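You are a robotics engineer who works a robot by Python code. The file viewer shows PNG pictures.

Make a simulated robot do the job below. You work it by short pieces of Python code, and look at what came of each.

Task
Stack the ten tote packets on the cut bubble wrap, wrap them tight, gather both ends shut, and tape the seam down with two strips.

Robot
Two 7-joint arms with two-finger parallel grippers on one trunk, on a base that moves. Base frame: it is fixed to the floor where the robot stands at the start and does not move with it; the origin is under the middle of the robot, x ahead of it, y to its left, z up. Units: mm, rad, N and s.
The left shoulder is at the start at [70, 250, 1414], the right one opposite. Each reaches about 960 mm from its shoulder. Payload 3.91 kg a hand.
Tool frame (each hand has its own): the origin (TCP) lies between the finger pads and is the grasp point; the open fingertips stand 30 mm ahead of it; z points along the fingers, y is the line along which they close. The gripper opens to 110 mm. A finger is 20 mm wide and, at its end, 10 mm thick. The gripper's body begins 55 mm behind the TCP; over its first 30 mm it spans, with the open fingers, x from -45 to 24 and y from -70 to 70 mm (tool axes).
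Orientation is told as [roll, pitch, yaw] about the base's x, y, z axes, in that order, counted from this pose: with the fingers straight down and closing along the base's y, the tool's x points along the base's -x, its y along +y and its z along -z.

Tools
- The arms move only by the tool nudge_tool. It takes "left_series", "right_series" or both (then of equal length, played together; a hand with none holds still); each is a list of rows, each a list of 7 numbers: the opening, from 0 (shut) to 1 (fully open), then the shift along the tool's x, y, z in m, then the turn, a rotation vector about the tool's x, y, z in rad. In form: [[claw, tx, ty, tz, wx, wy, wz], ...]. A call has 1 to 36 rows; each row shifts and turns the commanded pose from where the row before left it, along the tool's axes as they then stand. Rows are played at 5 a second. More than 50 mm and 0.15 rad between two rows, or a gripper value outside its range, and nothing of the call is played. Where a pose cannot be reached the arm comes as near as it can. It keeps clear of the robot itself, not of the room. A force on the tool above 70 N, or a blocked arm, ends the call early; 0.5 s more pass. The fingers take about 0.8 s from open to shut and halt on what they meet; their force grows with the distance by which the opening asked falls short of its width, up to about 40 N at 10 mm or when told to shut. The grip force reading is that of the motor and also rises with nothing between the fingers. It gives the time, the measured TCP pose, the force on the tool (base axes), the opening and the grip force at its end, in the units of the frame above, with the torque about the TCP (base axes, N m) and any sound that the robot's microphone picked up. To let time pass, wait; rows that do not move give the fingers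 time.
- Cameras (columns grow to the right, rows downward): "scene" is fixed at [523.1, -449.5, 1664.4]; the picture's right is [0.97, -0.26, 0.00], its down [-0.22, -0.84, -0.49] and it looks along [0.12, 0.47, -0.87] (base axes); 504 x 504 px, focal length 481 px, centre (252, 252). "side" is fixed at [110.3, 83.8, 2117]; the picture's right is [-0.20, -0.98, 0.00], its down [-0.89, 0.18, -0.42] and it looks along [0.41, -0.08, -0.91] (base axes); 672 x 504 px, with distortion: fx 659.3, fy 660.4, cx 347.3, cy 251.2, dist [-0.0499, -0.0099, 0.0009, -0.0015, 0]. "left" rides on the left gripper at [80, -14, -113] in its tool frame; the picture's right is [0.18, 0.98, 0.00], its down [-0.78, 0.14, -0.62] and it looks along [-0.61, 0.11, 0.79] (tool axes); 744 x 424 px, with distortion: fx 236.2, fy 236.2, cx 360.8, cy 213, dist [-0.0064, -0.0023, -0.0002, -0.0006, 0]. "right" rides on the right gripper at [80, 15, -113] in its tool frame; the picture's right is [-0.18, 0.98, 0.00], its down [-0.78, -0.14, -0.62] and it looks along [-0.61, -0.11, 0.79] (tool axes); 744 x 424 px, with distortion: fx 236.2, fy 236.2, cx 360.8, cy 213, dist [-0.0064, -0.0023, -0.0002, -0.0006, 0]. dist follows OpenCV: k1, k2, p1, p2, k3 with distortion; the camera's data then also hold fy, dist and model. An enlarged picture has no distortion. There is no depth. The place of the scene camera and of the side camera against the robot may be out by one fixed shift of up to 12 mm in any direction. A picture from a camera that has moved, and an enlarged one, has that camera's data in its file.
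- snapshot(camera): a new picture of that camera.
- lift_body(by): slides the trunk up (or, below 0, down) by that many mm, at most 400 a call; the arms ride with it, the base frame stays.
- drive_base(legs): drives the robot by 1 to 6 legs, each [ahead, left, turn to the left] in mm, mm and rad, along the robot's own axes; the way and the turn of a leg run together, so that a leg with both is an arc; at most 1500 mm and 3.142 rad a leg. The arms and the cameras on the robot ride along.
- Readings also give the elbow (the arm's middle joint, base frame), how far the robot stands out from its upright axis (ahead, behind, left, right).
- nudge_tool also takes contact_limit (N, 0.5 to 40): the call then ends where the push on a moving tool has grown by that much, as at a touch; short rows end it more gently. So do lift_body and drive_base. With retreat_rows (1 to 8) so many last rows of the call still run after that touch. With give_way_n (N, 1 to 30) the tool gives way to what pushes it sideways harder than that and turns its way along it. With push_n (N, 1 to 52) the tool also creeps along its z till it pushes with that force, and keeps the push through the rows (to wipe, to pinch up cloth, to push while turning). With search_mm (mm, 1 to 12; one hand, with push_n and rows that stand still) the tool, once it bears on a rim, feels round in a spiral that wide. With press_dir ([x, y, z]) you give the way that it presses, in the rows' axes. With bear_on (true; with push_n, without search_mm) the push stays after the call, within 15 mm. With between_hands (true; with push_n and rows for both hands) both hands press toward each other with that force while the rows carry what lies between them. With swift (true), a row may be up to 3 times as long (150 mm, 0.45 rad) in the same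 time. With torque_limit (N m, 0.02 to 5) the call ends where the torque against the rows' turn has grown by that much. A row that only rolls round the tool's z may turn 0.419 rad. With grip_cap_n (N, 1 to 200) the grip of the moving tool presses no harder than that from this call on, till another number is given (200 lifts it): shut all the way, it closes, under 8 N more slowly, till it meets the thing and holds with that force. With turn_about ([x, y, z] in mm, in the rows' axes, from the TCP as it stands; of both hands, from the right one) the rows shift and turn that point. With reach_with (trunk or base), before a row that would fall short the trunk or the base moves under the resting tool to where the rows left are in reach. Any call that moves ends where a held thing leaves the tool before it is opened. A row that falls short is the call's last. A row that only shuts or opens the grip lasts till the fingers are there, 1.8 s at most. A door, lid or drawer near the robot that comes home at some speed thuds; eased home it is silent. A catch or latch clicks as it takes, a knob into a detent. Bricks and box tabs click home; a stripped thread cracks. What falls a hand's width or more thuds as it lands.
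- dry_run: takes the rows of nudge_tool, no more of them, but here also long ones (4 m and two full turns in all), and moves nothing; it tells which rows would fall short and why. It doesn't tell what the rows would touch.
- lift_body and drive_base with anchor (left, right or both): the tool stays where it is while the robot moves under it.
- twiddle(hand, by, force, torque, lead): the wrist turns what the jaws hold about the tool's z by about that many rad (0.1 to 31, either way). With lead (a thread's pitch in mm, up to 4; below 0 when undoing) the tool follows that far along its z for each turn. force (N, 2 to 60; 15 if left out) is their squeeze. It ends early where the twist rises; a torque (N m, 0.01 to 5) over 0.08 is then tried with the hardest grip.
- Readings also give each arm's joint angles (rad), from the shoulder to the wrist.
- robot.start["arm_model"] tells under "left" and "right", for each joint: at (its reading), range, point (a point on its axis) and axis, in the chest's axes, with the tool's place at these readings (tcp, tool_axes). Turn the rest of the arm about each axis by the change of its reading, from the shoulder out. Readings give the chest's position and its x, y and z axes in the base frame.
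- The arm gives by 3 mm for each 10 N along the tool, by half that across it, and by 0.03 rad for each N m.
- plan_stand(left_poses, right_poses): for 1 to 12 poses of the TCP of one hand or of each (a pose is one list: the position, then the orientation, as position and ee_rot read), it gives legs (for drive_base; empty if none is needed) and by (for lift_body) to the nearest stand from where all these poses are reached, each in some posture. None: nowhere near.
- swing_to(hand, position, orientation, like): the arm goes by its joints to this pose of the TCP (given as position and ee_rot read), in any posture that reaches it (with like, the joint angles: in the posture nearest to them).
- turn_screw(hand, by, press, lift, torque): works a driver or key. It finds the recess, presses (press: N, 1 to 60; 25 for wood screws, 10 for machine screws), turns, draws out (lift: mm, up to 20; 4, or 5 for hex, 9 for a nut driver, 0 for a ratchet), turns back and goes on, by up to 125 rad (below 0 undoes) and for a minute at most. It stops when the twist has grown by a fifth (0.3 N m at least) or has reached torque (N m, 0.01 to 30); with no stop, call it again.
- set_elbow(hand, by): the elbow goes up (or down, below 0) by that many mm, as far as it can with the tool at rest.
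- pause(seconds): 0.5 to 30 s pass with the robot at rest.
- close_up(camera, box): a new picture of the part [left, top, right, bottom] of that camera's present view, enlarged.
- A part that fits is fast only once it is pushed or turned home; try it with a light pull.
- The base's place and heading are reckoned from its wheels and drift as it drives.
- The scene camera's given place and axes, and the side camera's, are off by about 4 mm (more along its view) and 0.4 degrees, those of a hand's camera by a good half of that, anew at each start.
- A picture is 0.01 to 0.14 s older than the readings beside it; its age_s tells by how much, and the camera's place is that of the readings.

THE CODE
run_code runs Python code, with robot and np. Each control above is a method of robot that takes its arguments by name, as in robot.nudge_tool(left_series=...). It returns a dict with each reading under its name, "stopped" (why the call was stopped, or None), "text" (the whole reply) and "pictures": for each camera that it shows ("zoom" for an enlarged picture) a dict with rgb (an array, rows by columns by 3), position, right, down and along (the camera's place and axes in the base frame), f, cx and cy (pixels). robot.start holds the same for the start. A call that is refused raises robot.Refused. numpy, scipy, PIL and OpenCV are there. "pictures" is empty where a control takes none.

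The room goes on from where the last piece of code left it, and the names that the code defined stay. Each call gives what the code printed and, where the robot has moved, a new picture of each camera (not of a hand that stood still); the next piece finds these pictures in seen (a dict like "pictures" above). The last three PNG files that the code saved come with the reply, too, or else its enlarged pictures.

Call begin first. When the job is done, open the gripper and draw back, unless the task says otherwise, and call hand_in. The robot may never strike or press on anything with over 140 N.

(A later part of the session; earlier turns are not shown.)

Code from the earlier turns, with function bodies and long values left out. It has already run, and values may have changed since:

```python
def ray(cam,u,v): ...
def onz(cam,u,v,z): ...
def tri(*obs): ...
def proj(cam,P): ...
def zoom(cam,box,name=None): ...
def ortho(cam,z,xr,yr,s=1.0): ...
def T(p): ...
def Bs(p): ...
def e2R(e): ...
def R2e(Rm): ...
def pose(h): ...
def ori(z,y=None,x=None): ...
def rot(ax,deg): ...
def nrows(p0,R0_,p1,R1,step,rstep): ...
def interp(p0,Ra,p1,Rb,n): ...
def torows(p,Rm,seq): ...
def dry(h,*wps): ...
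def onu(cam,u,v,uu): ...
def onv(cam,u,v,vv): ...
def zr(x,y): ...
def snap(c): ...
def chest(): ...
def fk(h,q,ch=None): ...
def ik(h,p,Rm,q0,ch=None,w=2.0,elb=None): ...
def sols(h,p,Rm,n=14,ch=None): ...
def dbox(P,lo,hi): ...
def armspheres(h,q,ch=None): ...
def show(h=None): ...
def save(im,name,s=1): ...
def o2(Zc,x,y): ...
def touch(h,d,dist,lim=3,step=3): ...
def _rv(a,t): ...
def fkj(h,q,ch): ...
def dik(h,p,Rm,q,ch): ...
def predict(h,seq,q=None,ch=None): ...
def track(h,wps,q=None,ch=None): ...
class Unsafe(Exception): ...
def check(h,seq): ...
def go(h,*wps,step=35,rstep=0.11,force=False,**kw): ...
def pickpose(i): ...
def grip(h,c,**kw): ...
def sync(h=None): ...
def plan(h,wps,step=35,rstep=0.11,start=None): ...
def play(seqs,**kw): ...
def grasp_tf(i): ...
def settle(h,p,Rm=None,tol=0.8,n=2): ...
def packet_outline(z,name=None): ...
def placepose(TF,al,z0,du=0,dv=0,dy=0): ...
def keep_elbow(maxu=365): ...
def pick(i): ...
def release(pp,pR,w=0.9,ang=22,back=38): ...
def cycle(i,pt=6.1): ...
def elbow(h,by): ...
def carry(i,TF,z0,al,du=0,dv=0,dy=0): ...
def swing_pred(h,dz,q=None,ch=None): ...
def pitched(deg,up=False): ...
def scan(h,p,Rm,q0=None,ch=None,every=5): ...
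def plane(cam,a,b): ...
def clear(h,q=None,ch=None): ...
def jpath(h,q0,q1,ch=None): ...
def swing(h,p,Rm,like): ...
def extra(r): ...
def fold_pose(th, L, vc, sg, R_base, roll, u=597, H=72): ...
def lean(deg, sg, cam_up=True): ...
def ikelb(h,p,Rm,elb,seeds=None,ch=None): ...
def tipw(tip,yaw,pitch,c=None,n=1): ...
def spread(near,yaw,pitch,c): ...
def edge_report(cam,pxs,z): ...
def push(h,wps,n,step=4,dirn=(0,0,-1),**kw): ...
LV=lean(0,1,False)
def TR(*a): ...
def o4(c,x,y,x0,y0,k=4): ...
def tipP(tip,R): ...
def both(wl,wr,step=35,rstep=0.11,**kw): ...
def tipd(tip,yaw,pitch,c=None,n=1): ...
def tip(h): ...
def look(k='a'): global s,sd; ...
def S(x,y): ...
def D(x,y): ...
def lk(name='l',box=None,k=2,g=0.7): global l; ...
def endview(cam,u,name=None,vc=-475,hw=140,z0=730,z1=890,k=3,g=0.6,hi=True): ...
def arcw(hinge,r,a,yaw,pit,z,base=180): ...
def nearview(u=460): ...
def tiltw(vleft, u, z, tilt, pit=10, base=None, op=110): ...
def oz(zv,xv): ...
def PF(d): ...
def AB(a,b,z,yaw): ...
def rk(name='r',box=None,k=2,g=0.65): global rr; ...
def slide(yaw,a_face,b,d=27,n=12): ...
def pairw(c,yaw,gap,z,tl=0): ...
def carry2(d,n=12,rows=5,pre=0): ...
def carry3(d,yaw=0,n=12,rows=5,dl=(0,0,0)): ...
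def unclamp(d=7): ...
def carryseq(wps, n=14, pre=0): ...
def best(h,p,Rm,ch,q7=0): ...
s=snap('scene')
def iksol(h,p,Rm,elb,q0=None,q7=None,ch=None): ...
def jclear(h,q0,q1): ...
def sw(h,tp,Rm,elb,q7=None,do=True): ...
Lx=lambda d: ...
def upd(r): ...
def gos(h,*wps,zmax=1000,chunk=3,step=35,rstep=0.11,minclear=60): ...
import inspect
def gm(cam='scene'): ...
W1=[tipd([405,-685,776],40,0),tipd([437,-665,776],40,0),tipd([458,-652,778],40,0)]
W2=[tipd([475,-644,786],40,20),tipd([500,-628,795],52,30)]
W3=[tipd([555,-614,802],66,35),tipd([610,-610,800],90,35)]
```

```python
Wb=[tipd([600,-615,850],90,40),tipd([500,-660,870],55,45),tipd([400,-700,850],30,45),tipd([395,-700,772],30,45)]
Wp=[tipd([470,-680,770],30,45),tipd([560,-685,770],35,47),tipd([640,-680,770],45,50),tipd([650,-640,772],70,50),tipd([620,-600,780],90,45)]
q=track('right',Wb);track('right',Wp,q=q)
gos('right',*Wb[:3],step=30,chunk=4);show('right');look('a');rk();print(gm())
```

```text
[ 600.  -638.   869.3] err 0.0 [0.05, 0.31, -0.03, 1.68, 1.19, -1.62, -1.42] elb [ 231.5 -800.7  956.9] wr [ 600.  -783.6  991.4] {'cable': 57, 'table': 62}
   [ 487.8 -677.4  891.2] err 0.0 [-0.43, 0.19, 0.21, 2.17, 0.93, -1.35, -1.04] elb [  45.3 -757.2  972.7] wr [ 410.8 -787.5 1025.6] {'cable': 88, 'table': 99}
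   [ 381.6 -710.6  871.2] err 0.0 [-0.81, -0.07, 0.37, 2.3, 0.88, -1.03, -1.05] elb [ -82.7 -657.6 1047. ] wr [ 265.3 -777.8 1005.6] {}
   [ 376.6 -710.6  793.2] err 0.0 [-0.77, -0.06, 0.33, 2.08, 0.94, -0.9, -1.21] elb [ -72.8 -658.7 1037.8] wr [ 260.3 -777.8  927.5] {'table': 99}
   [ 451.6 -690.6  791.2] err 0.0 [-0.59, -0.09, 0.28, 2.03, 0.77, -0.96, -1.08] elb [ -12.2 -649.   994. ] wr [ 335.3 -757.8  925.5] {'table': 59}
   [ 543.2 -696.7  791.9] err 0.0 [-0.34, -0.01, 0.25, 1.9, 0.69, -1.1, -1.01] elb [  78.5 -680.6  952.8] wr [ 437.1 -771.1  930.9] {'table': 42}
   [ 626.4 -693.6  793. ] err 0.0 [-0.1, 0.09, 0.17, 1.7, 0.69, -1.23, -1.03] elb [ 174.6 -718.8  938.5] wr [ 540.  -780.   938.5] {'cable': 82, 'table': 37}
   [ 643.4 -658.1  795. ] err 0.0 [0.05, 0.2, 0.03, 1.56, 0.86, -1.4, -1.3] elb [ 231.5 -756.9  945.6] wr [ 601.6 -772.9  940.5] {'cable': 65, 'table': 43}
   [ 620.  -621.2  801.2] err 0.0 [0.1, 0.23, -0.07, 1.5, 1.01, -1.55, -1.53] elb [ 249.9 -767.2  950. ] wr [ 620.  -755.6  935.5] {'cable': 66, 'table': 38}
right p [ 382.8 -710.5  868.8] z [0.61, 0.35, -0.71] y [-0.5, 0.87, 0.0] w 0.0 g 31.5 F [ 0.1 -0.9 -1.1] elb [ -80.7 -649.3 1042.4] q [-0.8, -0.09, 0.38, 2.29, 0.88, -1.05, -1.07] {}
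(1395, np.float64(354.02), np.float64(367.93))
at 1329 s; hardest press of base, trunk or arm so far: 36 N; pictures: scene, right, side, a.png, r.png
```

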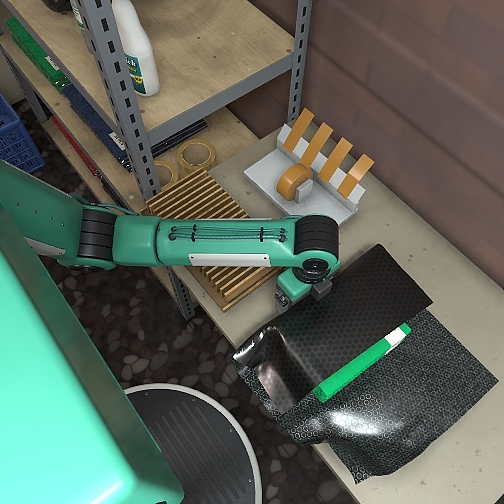

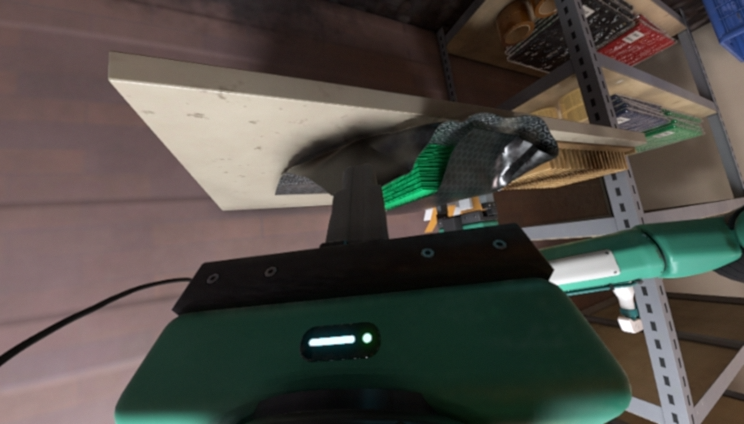

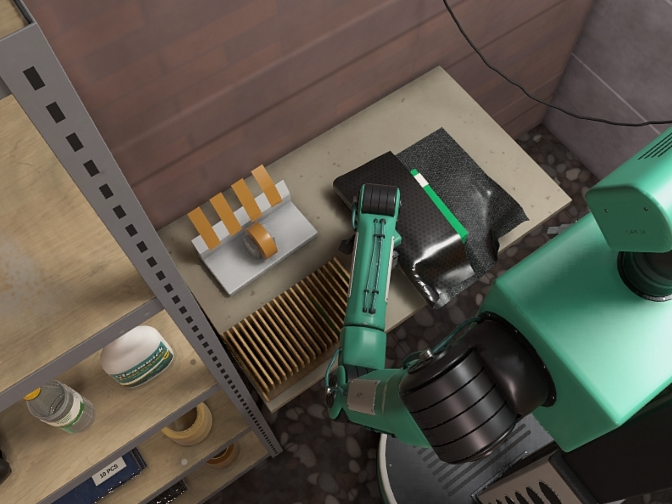

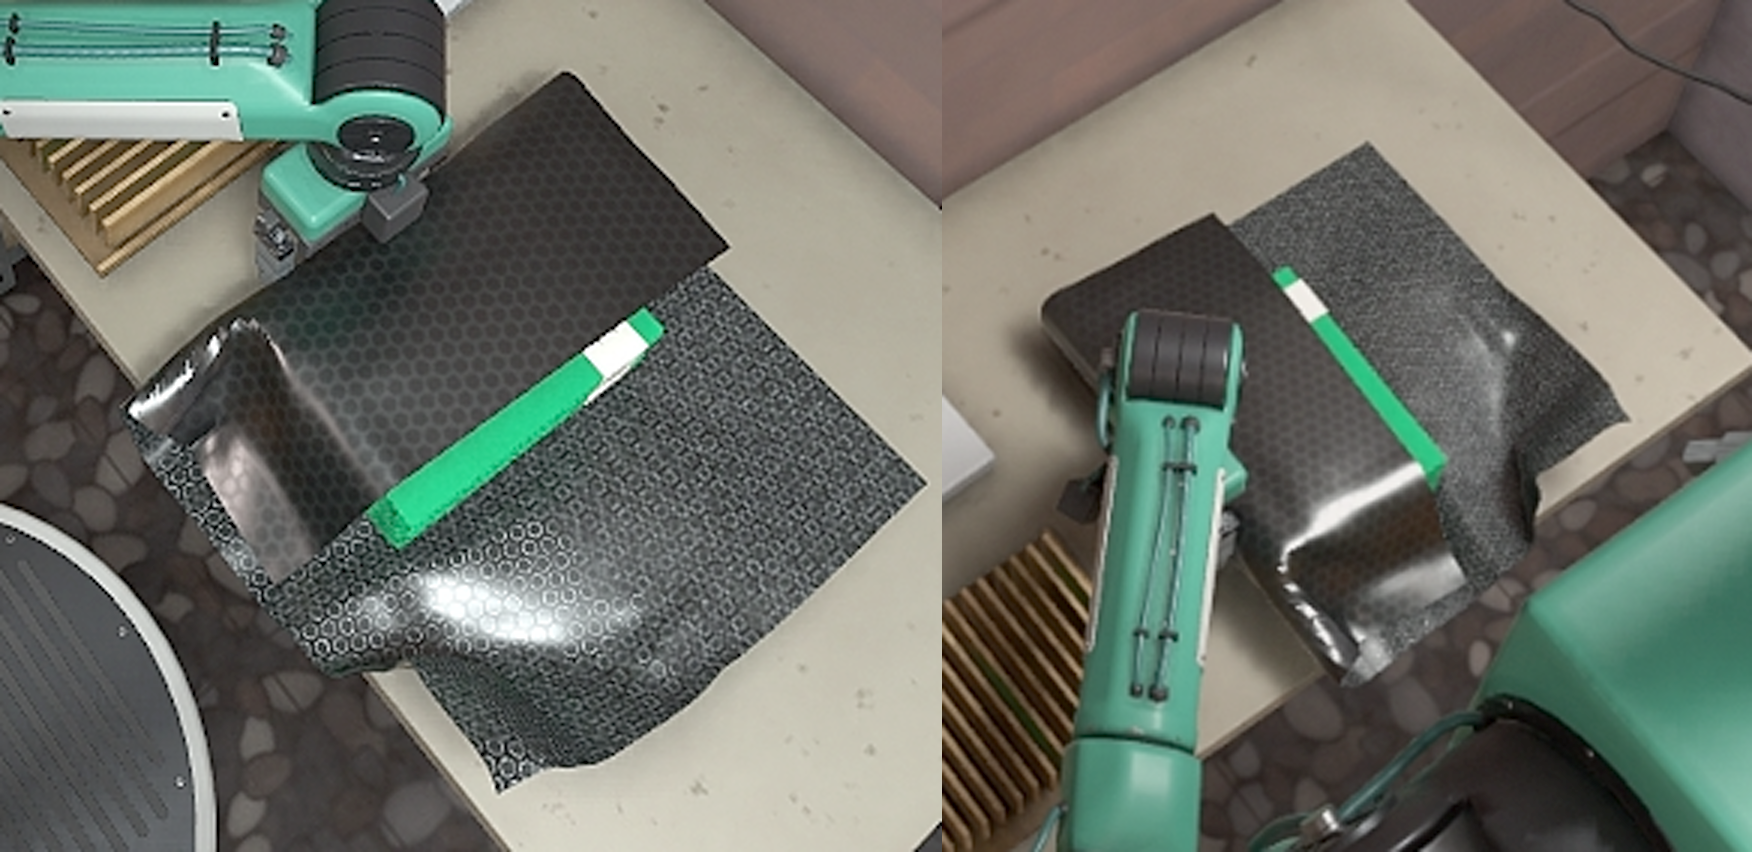

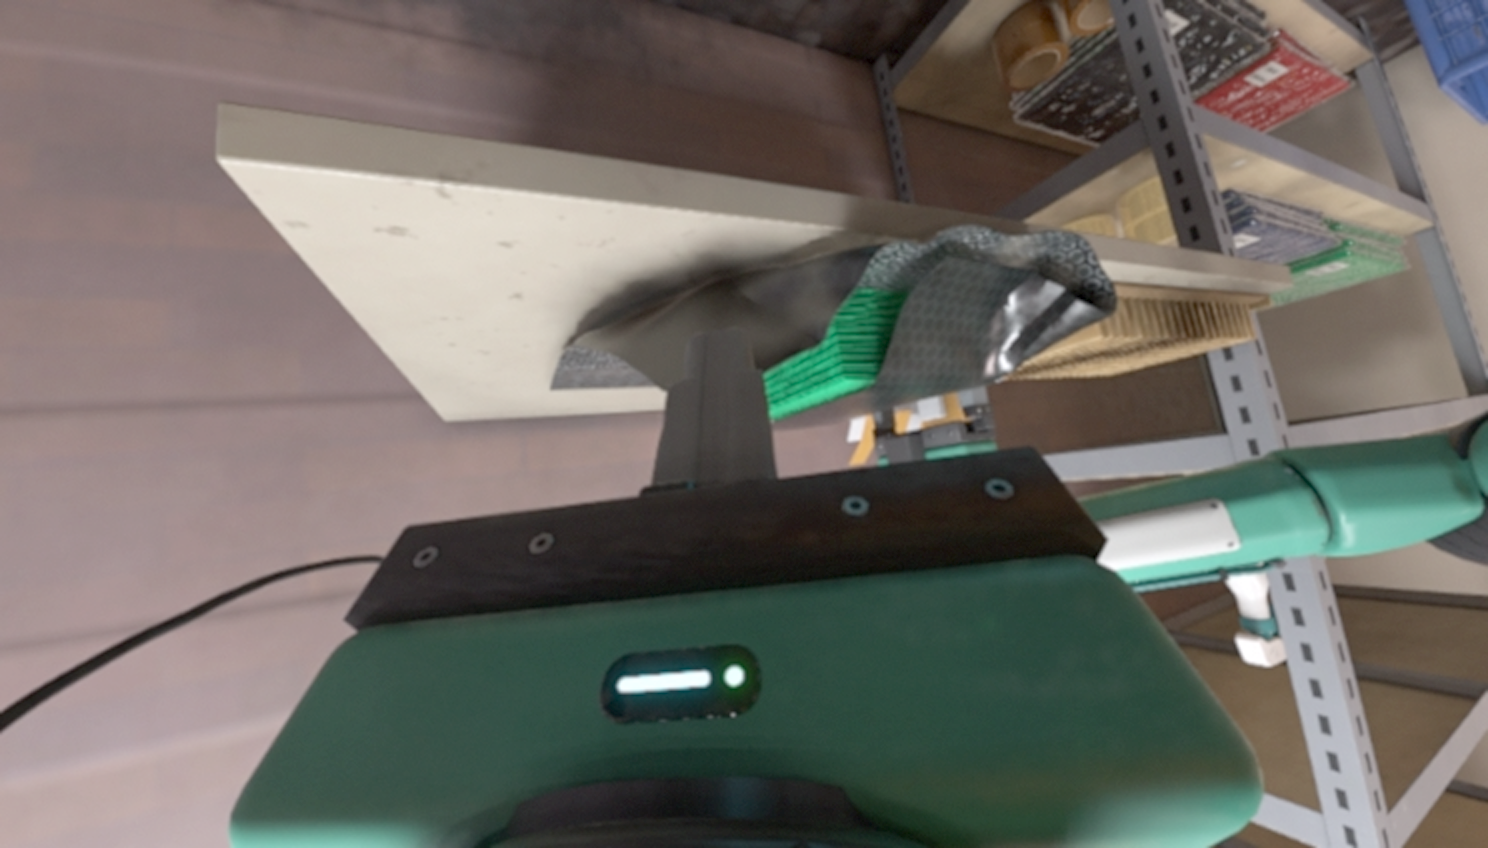

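```python
print(TR(S(498,793),D(1630,421)),TR(S(398,548),D(1437,486)),TR(S(662,328),D(1290,268)))
gos('right',tipd([400,-700,772],30,45),tipd([470,-690,770],30,45),step=25,chunk=8)
gos('right',tipd([550,-688,770],35,47),step=16,chunk=8);show('right');look('a');rk()
```

```text
(array([ 448.6, -687.8,  833.7]), array([0.7, 0.7])) (array([ 505.6, -560.5,  782.1]), array([0.9, 0.9])) (array([ 704.3, -569.1,  828.7]), array([4.6, 4.6]))
right p [ 533.3 -701.6  793.1] z [0.56, 0.39, -0.73] y [-0.57, 0.82, -0.0] w 0.0 g 31.1 F [-0.4 -0.4  0.2] elb [  67.8 -680.2  956.6] q [-0.37, -0.01, 0.27, 1.92, 0.71, -1.1, -1.03] {'table': 52}
at 1334 s; hardest press of base, trunk or arm so far: 36 N; pictures: scene, right, side, a.png, r.png
```

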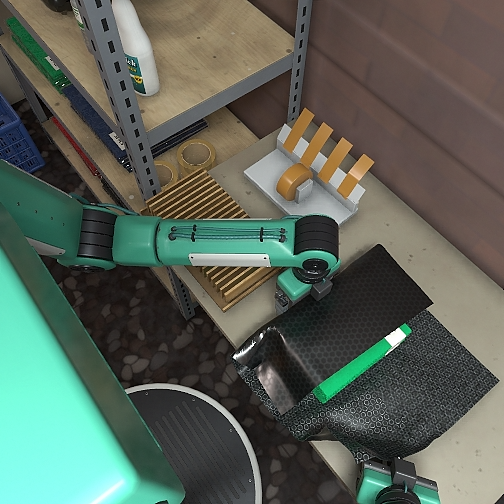

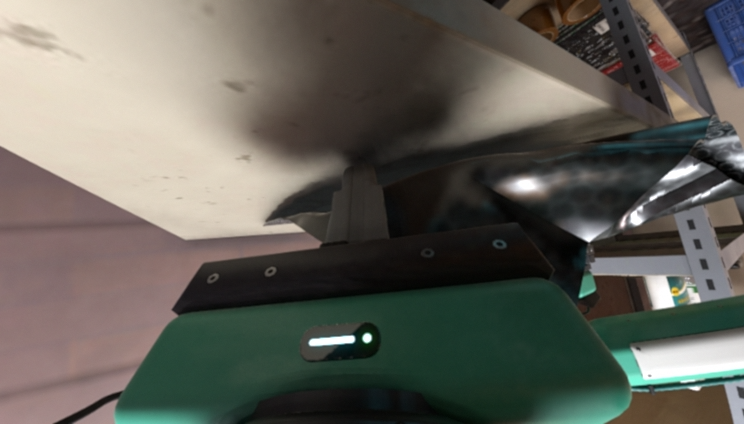

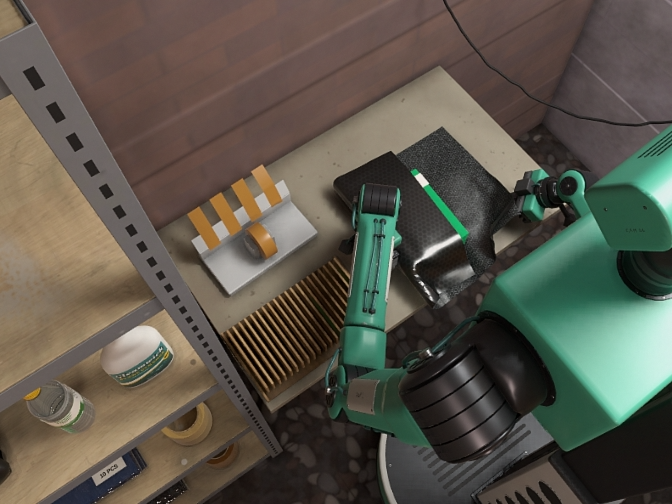

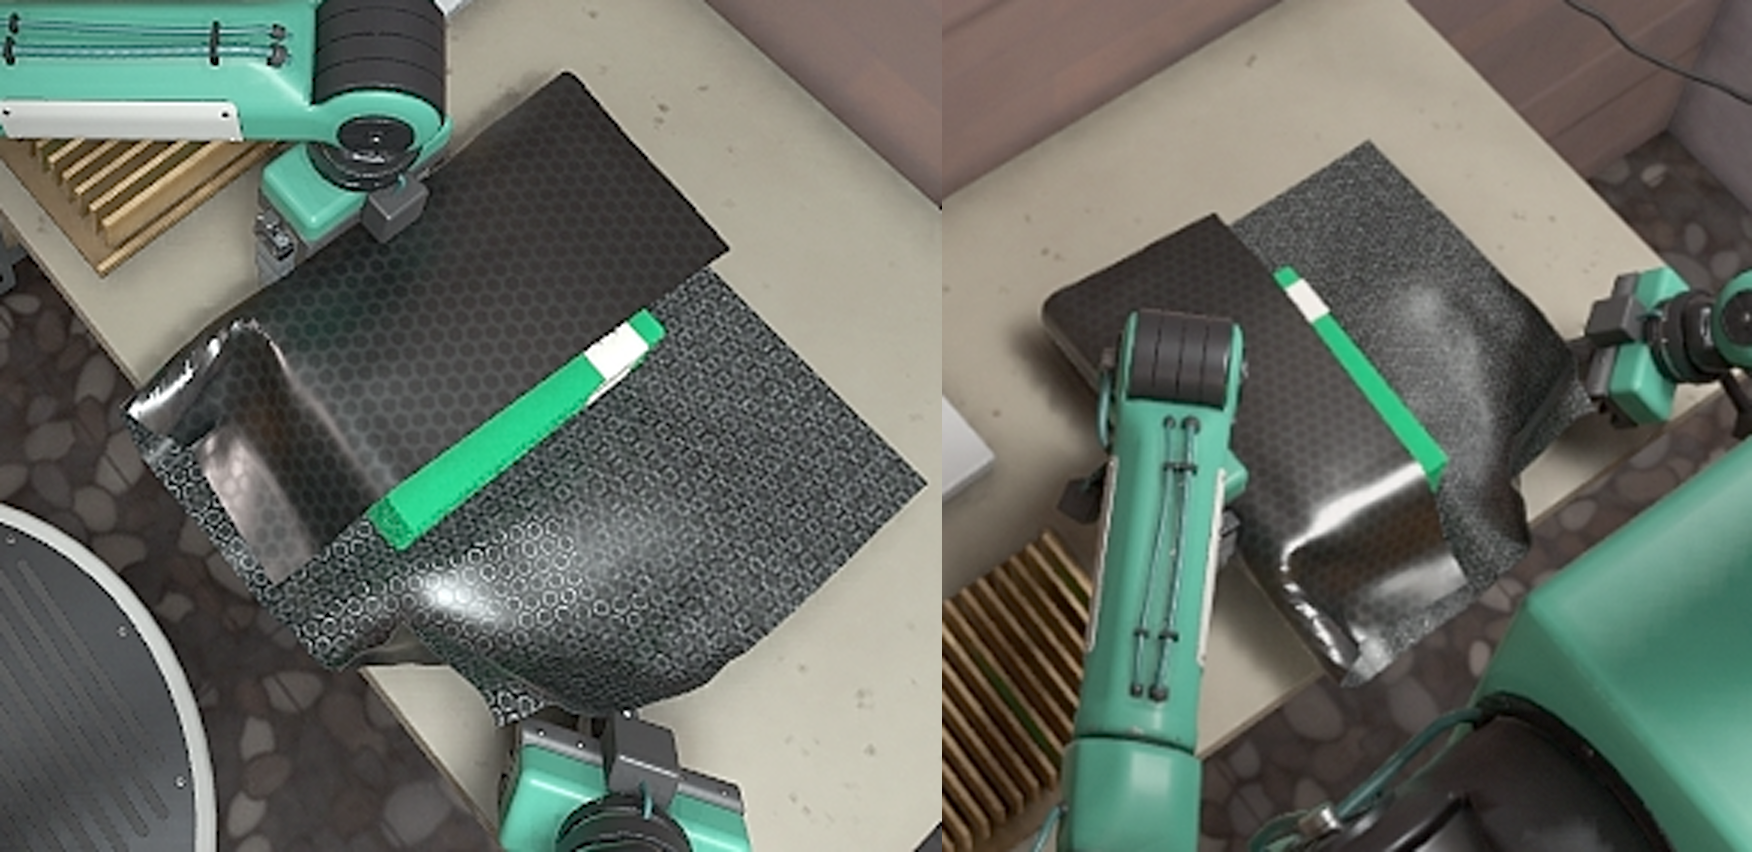

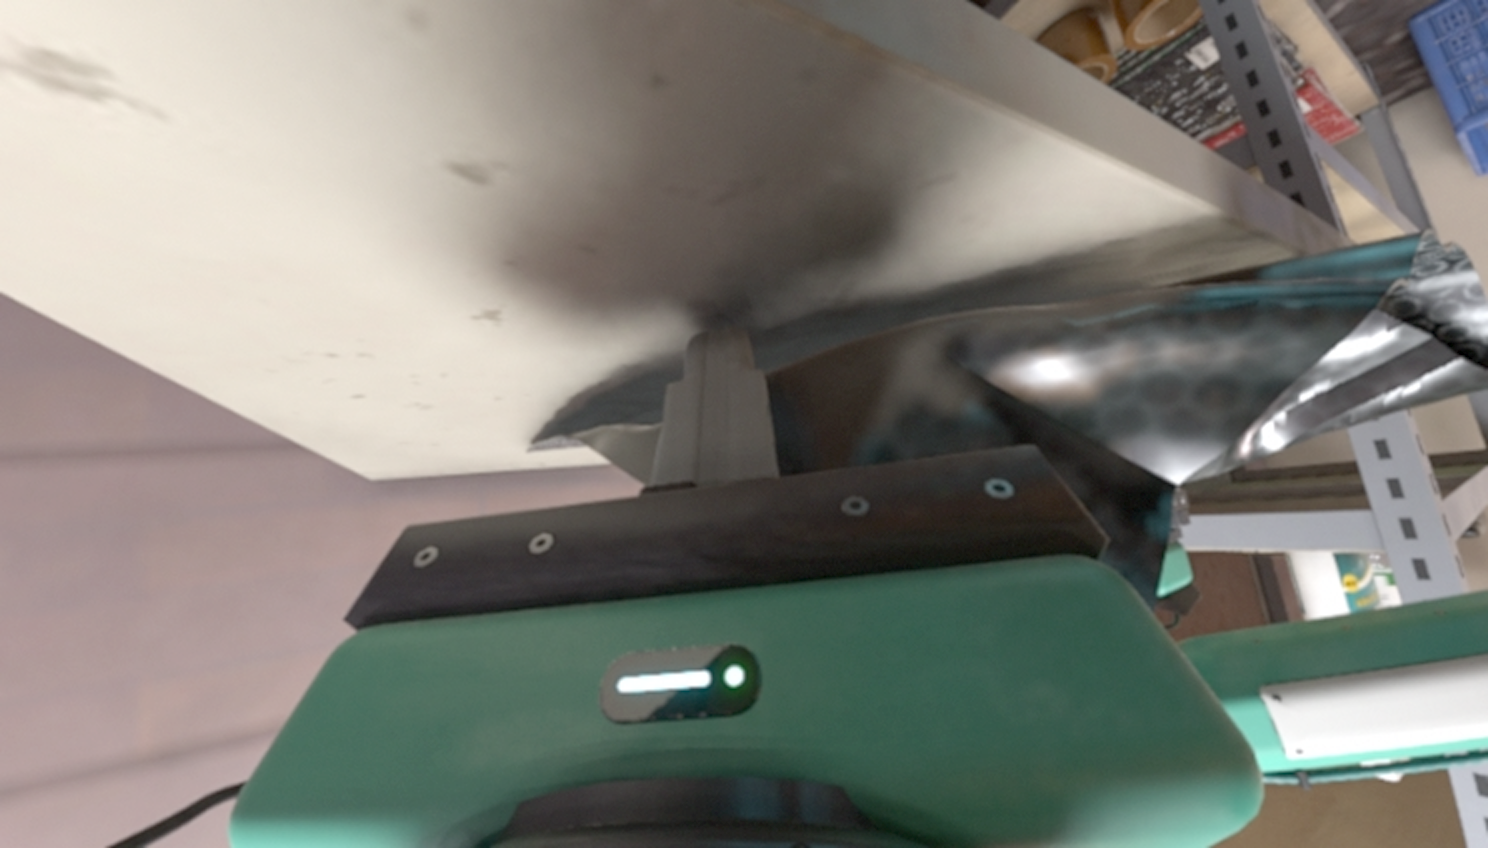

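```python
gos('right',tipd([610,-685,770],48,50),step=14,chunk=8);look('a')
gos('right',tipd([645,-660,771],66,50),step=12,chunk=8);show('right');look('b');rk()
```

```text
right p [ 636.3 -678.7  796.4] z [0.26, 0.58, -0.77] y [-0.91, 0.41, -0.0] w 0.0 g 31.2 F [ 0.5 -0.7  1.1] elb [ 215.6 -757.5  945.2] q [0.01, 0.21, 0.07, 1.6, 0.86, -1.38, -1.27] {'cable': 53, 'table': 46}
at 1340 s; hardest press of base, trunk or arm so far: 36 N; pictures: scene, right, side, a.png, b.png, r.png
```

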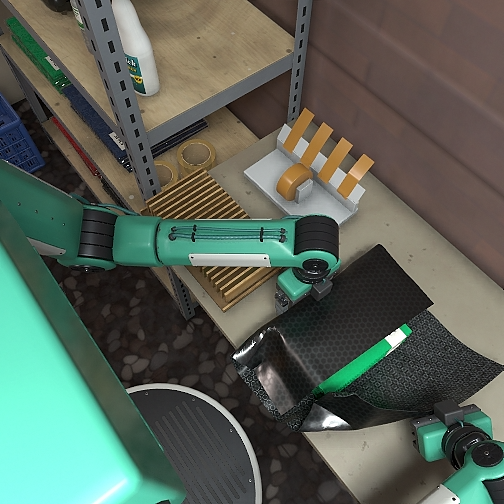

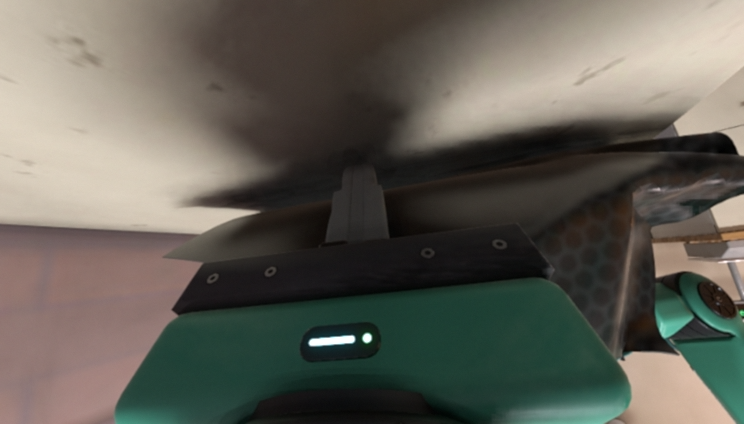

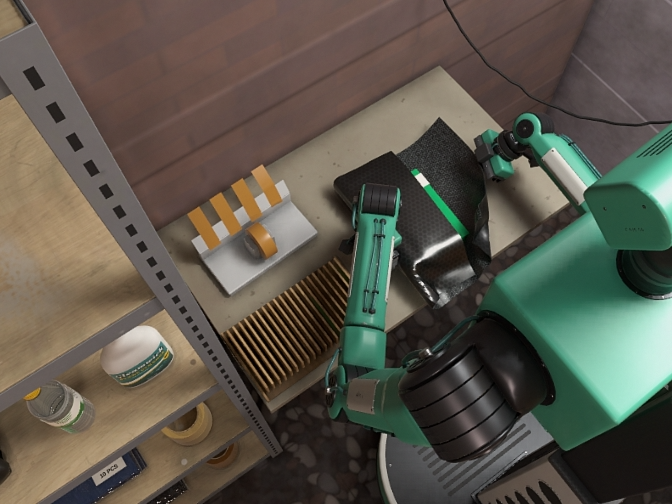

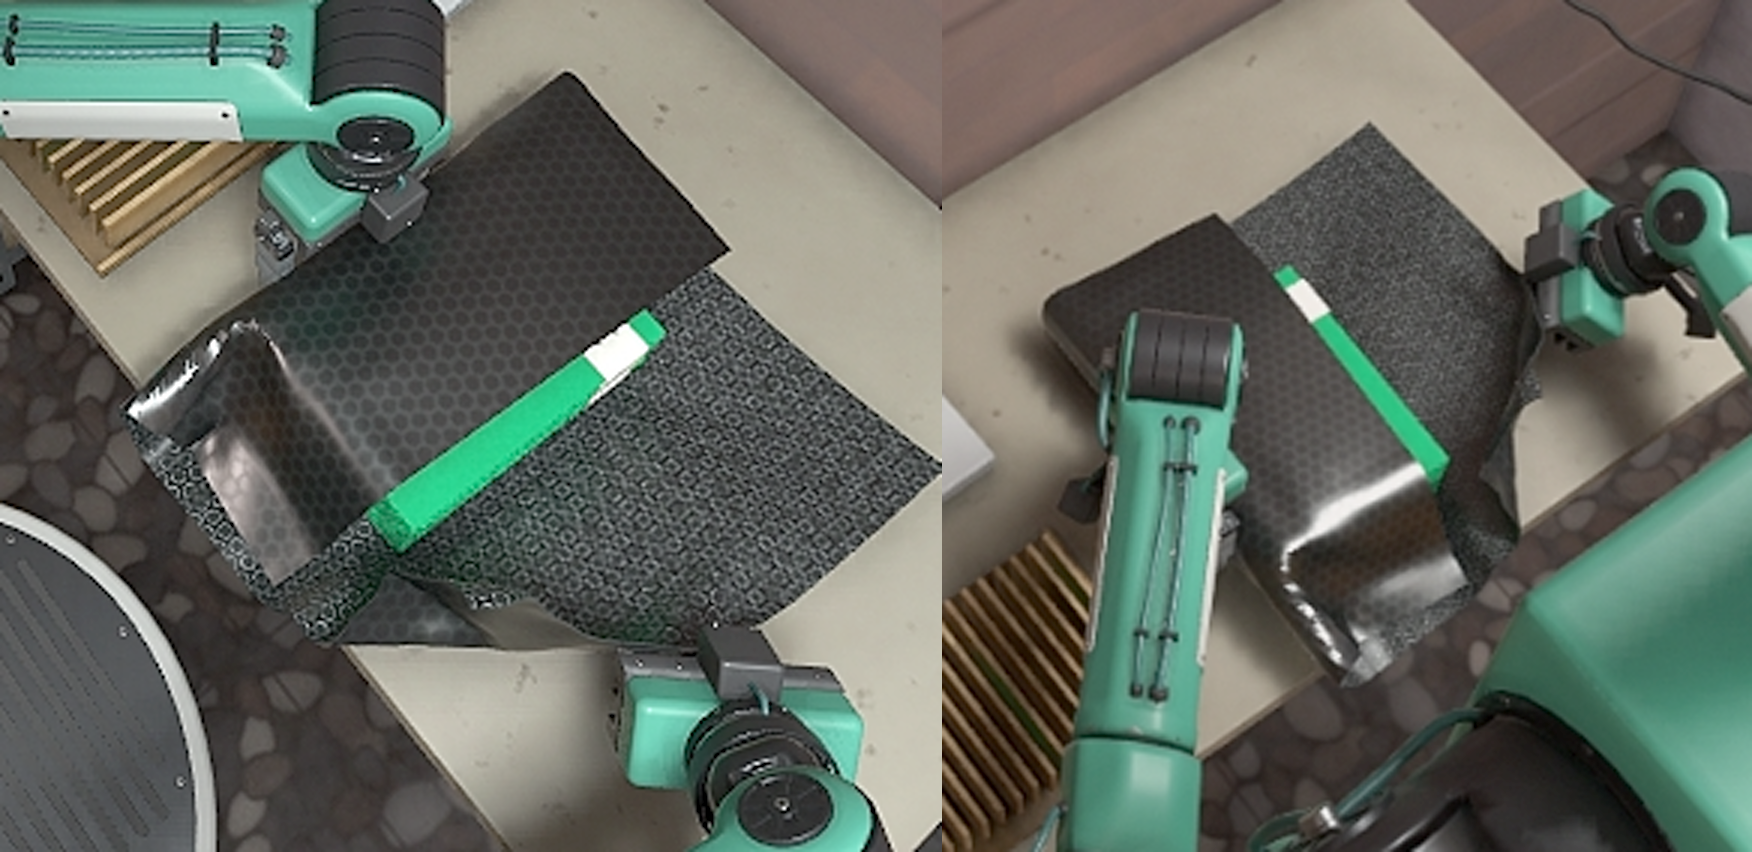

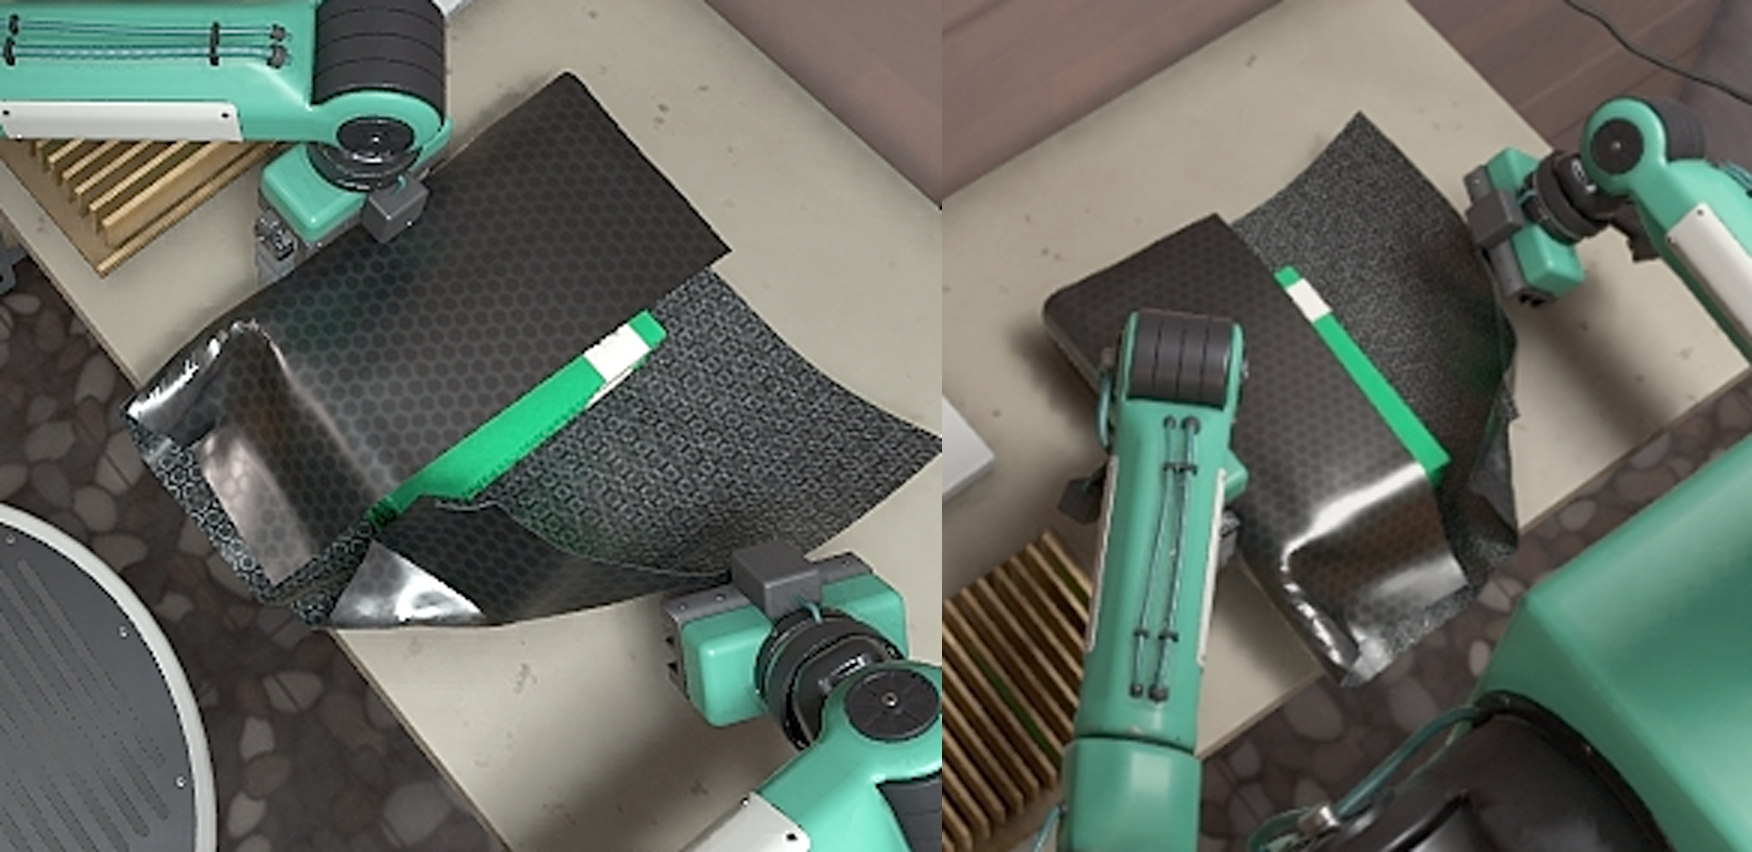

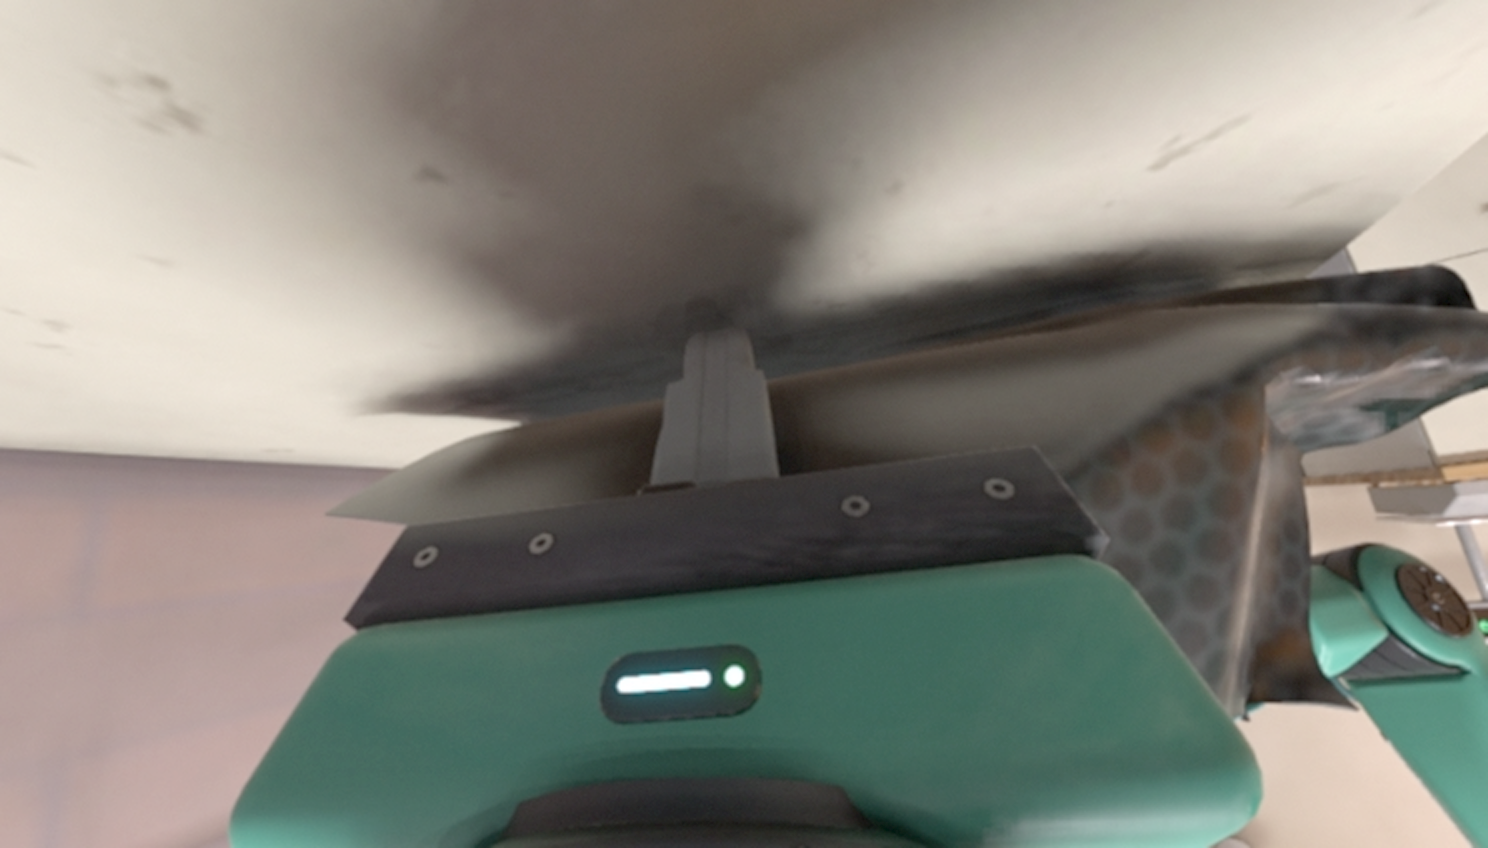

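```python
gos('right',tipd([630,-635,778],85,46,0.45),tipd([615,-612,788],90,42,0.9),step=8,chunk=12);show('right');look('a');rk()
```

```text
right p [ 615.  -633.2  808.5] z [0.01, 0.74, -0.67] y [-1.0, 0.01, -0.0] w 99.1 g 0.1 F [-0.7  0.6  0.6] elb [ 241.1 -770.2  948.7] q [0.07, 0.24, -0.02, 1.52, 1.08, -1.57, -1.56] {'cable': 57, 'table': 37}
at 1344 s; hardest press of base, trunk or arm so far: 36 N; pictures: scene, right, side, a.png, r.png
```

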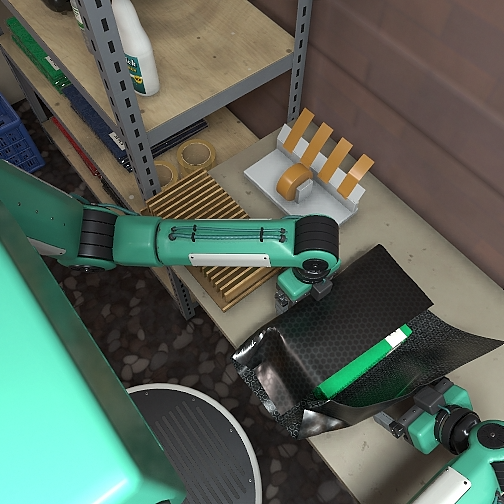

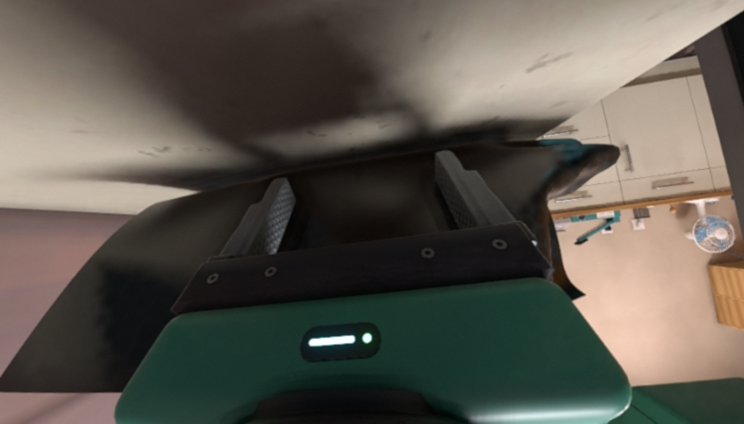

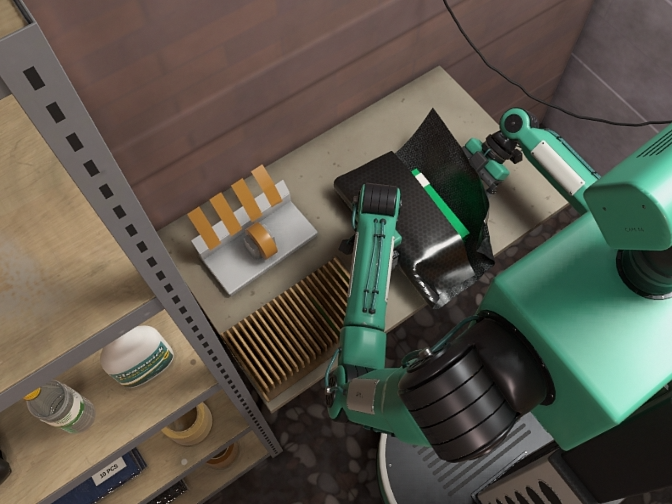

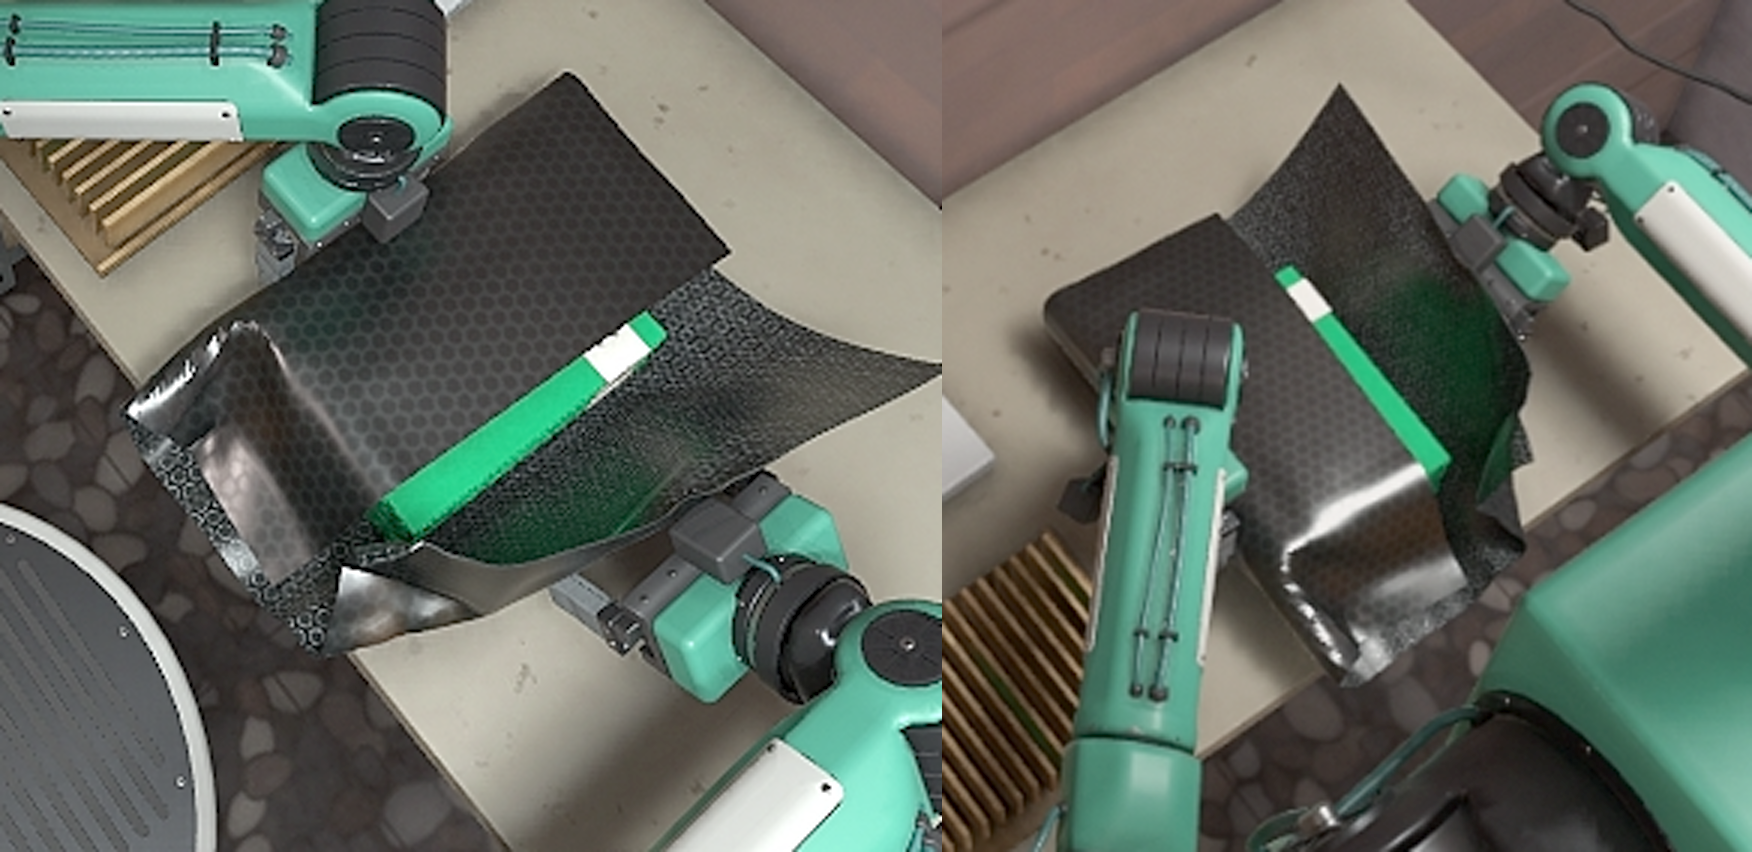

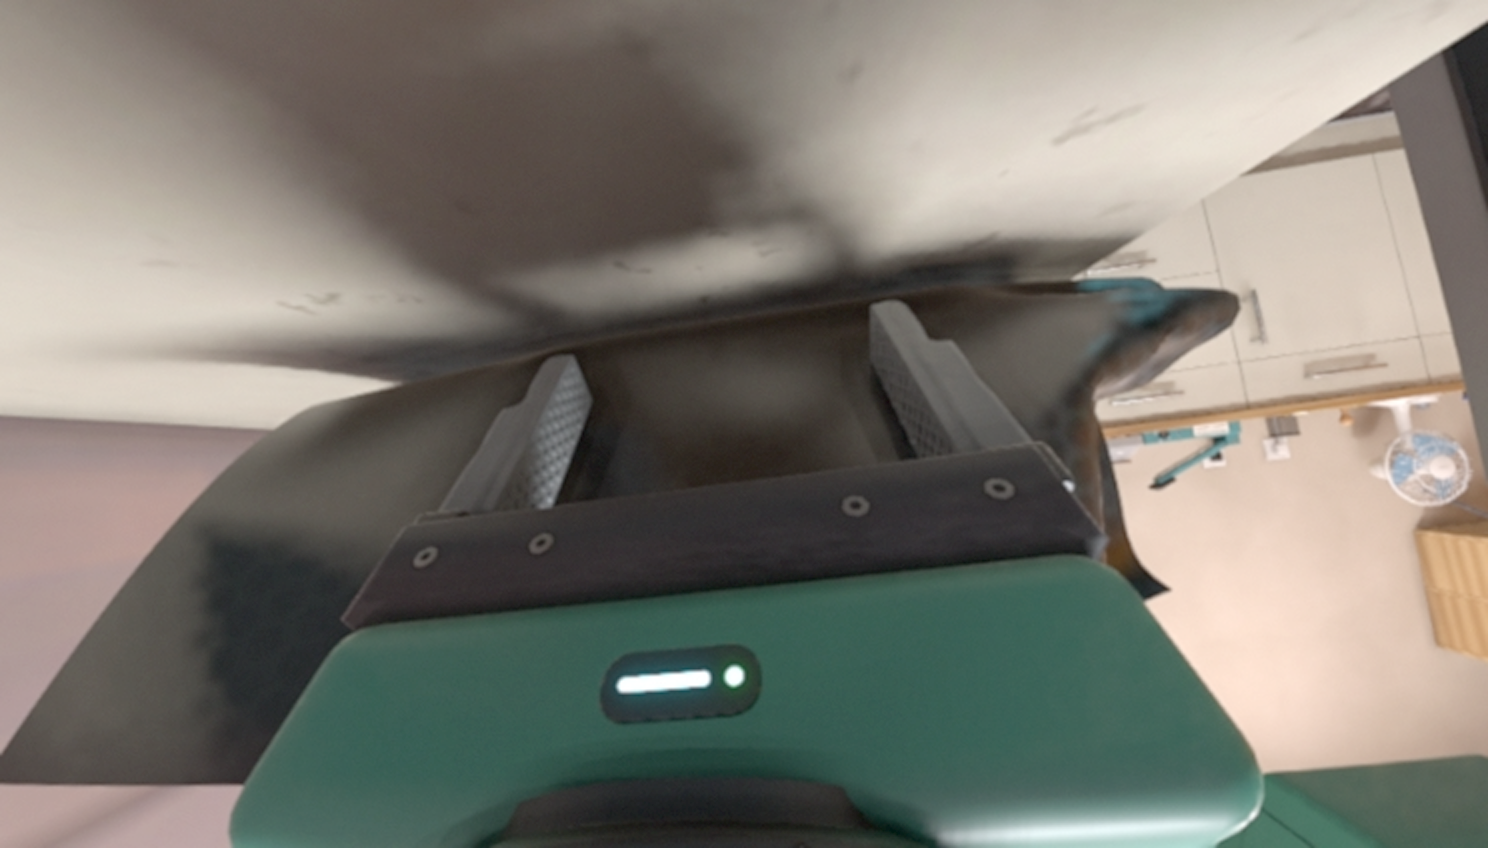

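```python
both([(tipP([608,-407,777],LV),LV)],[tipd([608,-588,795],90,38,0.9)],step=5);show();look('a');rk();lk()
```

```text
left p [ 607.6 -407.3  808. ] z [0.0, 0.0, -1.0] y [1.0, -0.0, 0.0] w 99.2 g 0.0 F [ 0.1  0.6 -0.1] elb [ 334.7 -153.5  964.6] q [0.33, 0.09, -0.76, 1.55, 0.29, -1.72, -0.8] {'table': 96}
right p [ 609.5 -609.7  814.2] z [-0.0, 0.79, -0.62] y [-1.0, -0.0, -0.0] w 99.1 g 0.0 F [-0.2 -0.  -0.6] elb [ 236.1 -756.8  946.2] q [0.06, 0.21, -0.02, 1.53, 1.11, -1.57, -1.56] {'cable': 72, 'table': 33}
at 1348 s; hardest press of base, trunk or arm so far: 36 N; pictures: scene, right, left, side, a.png, r.png, l.png
```

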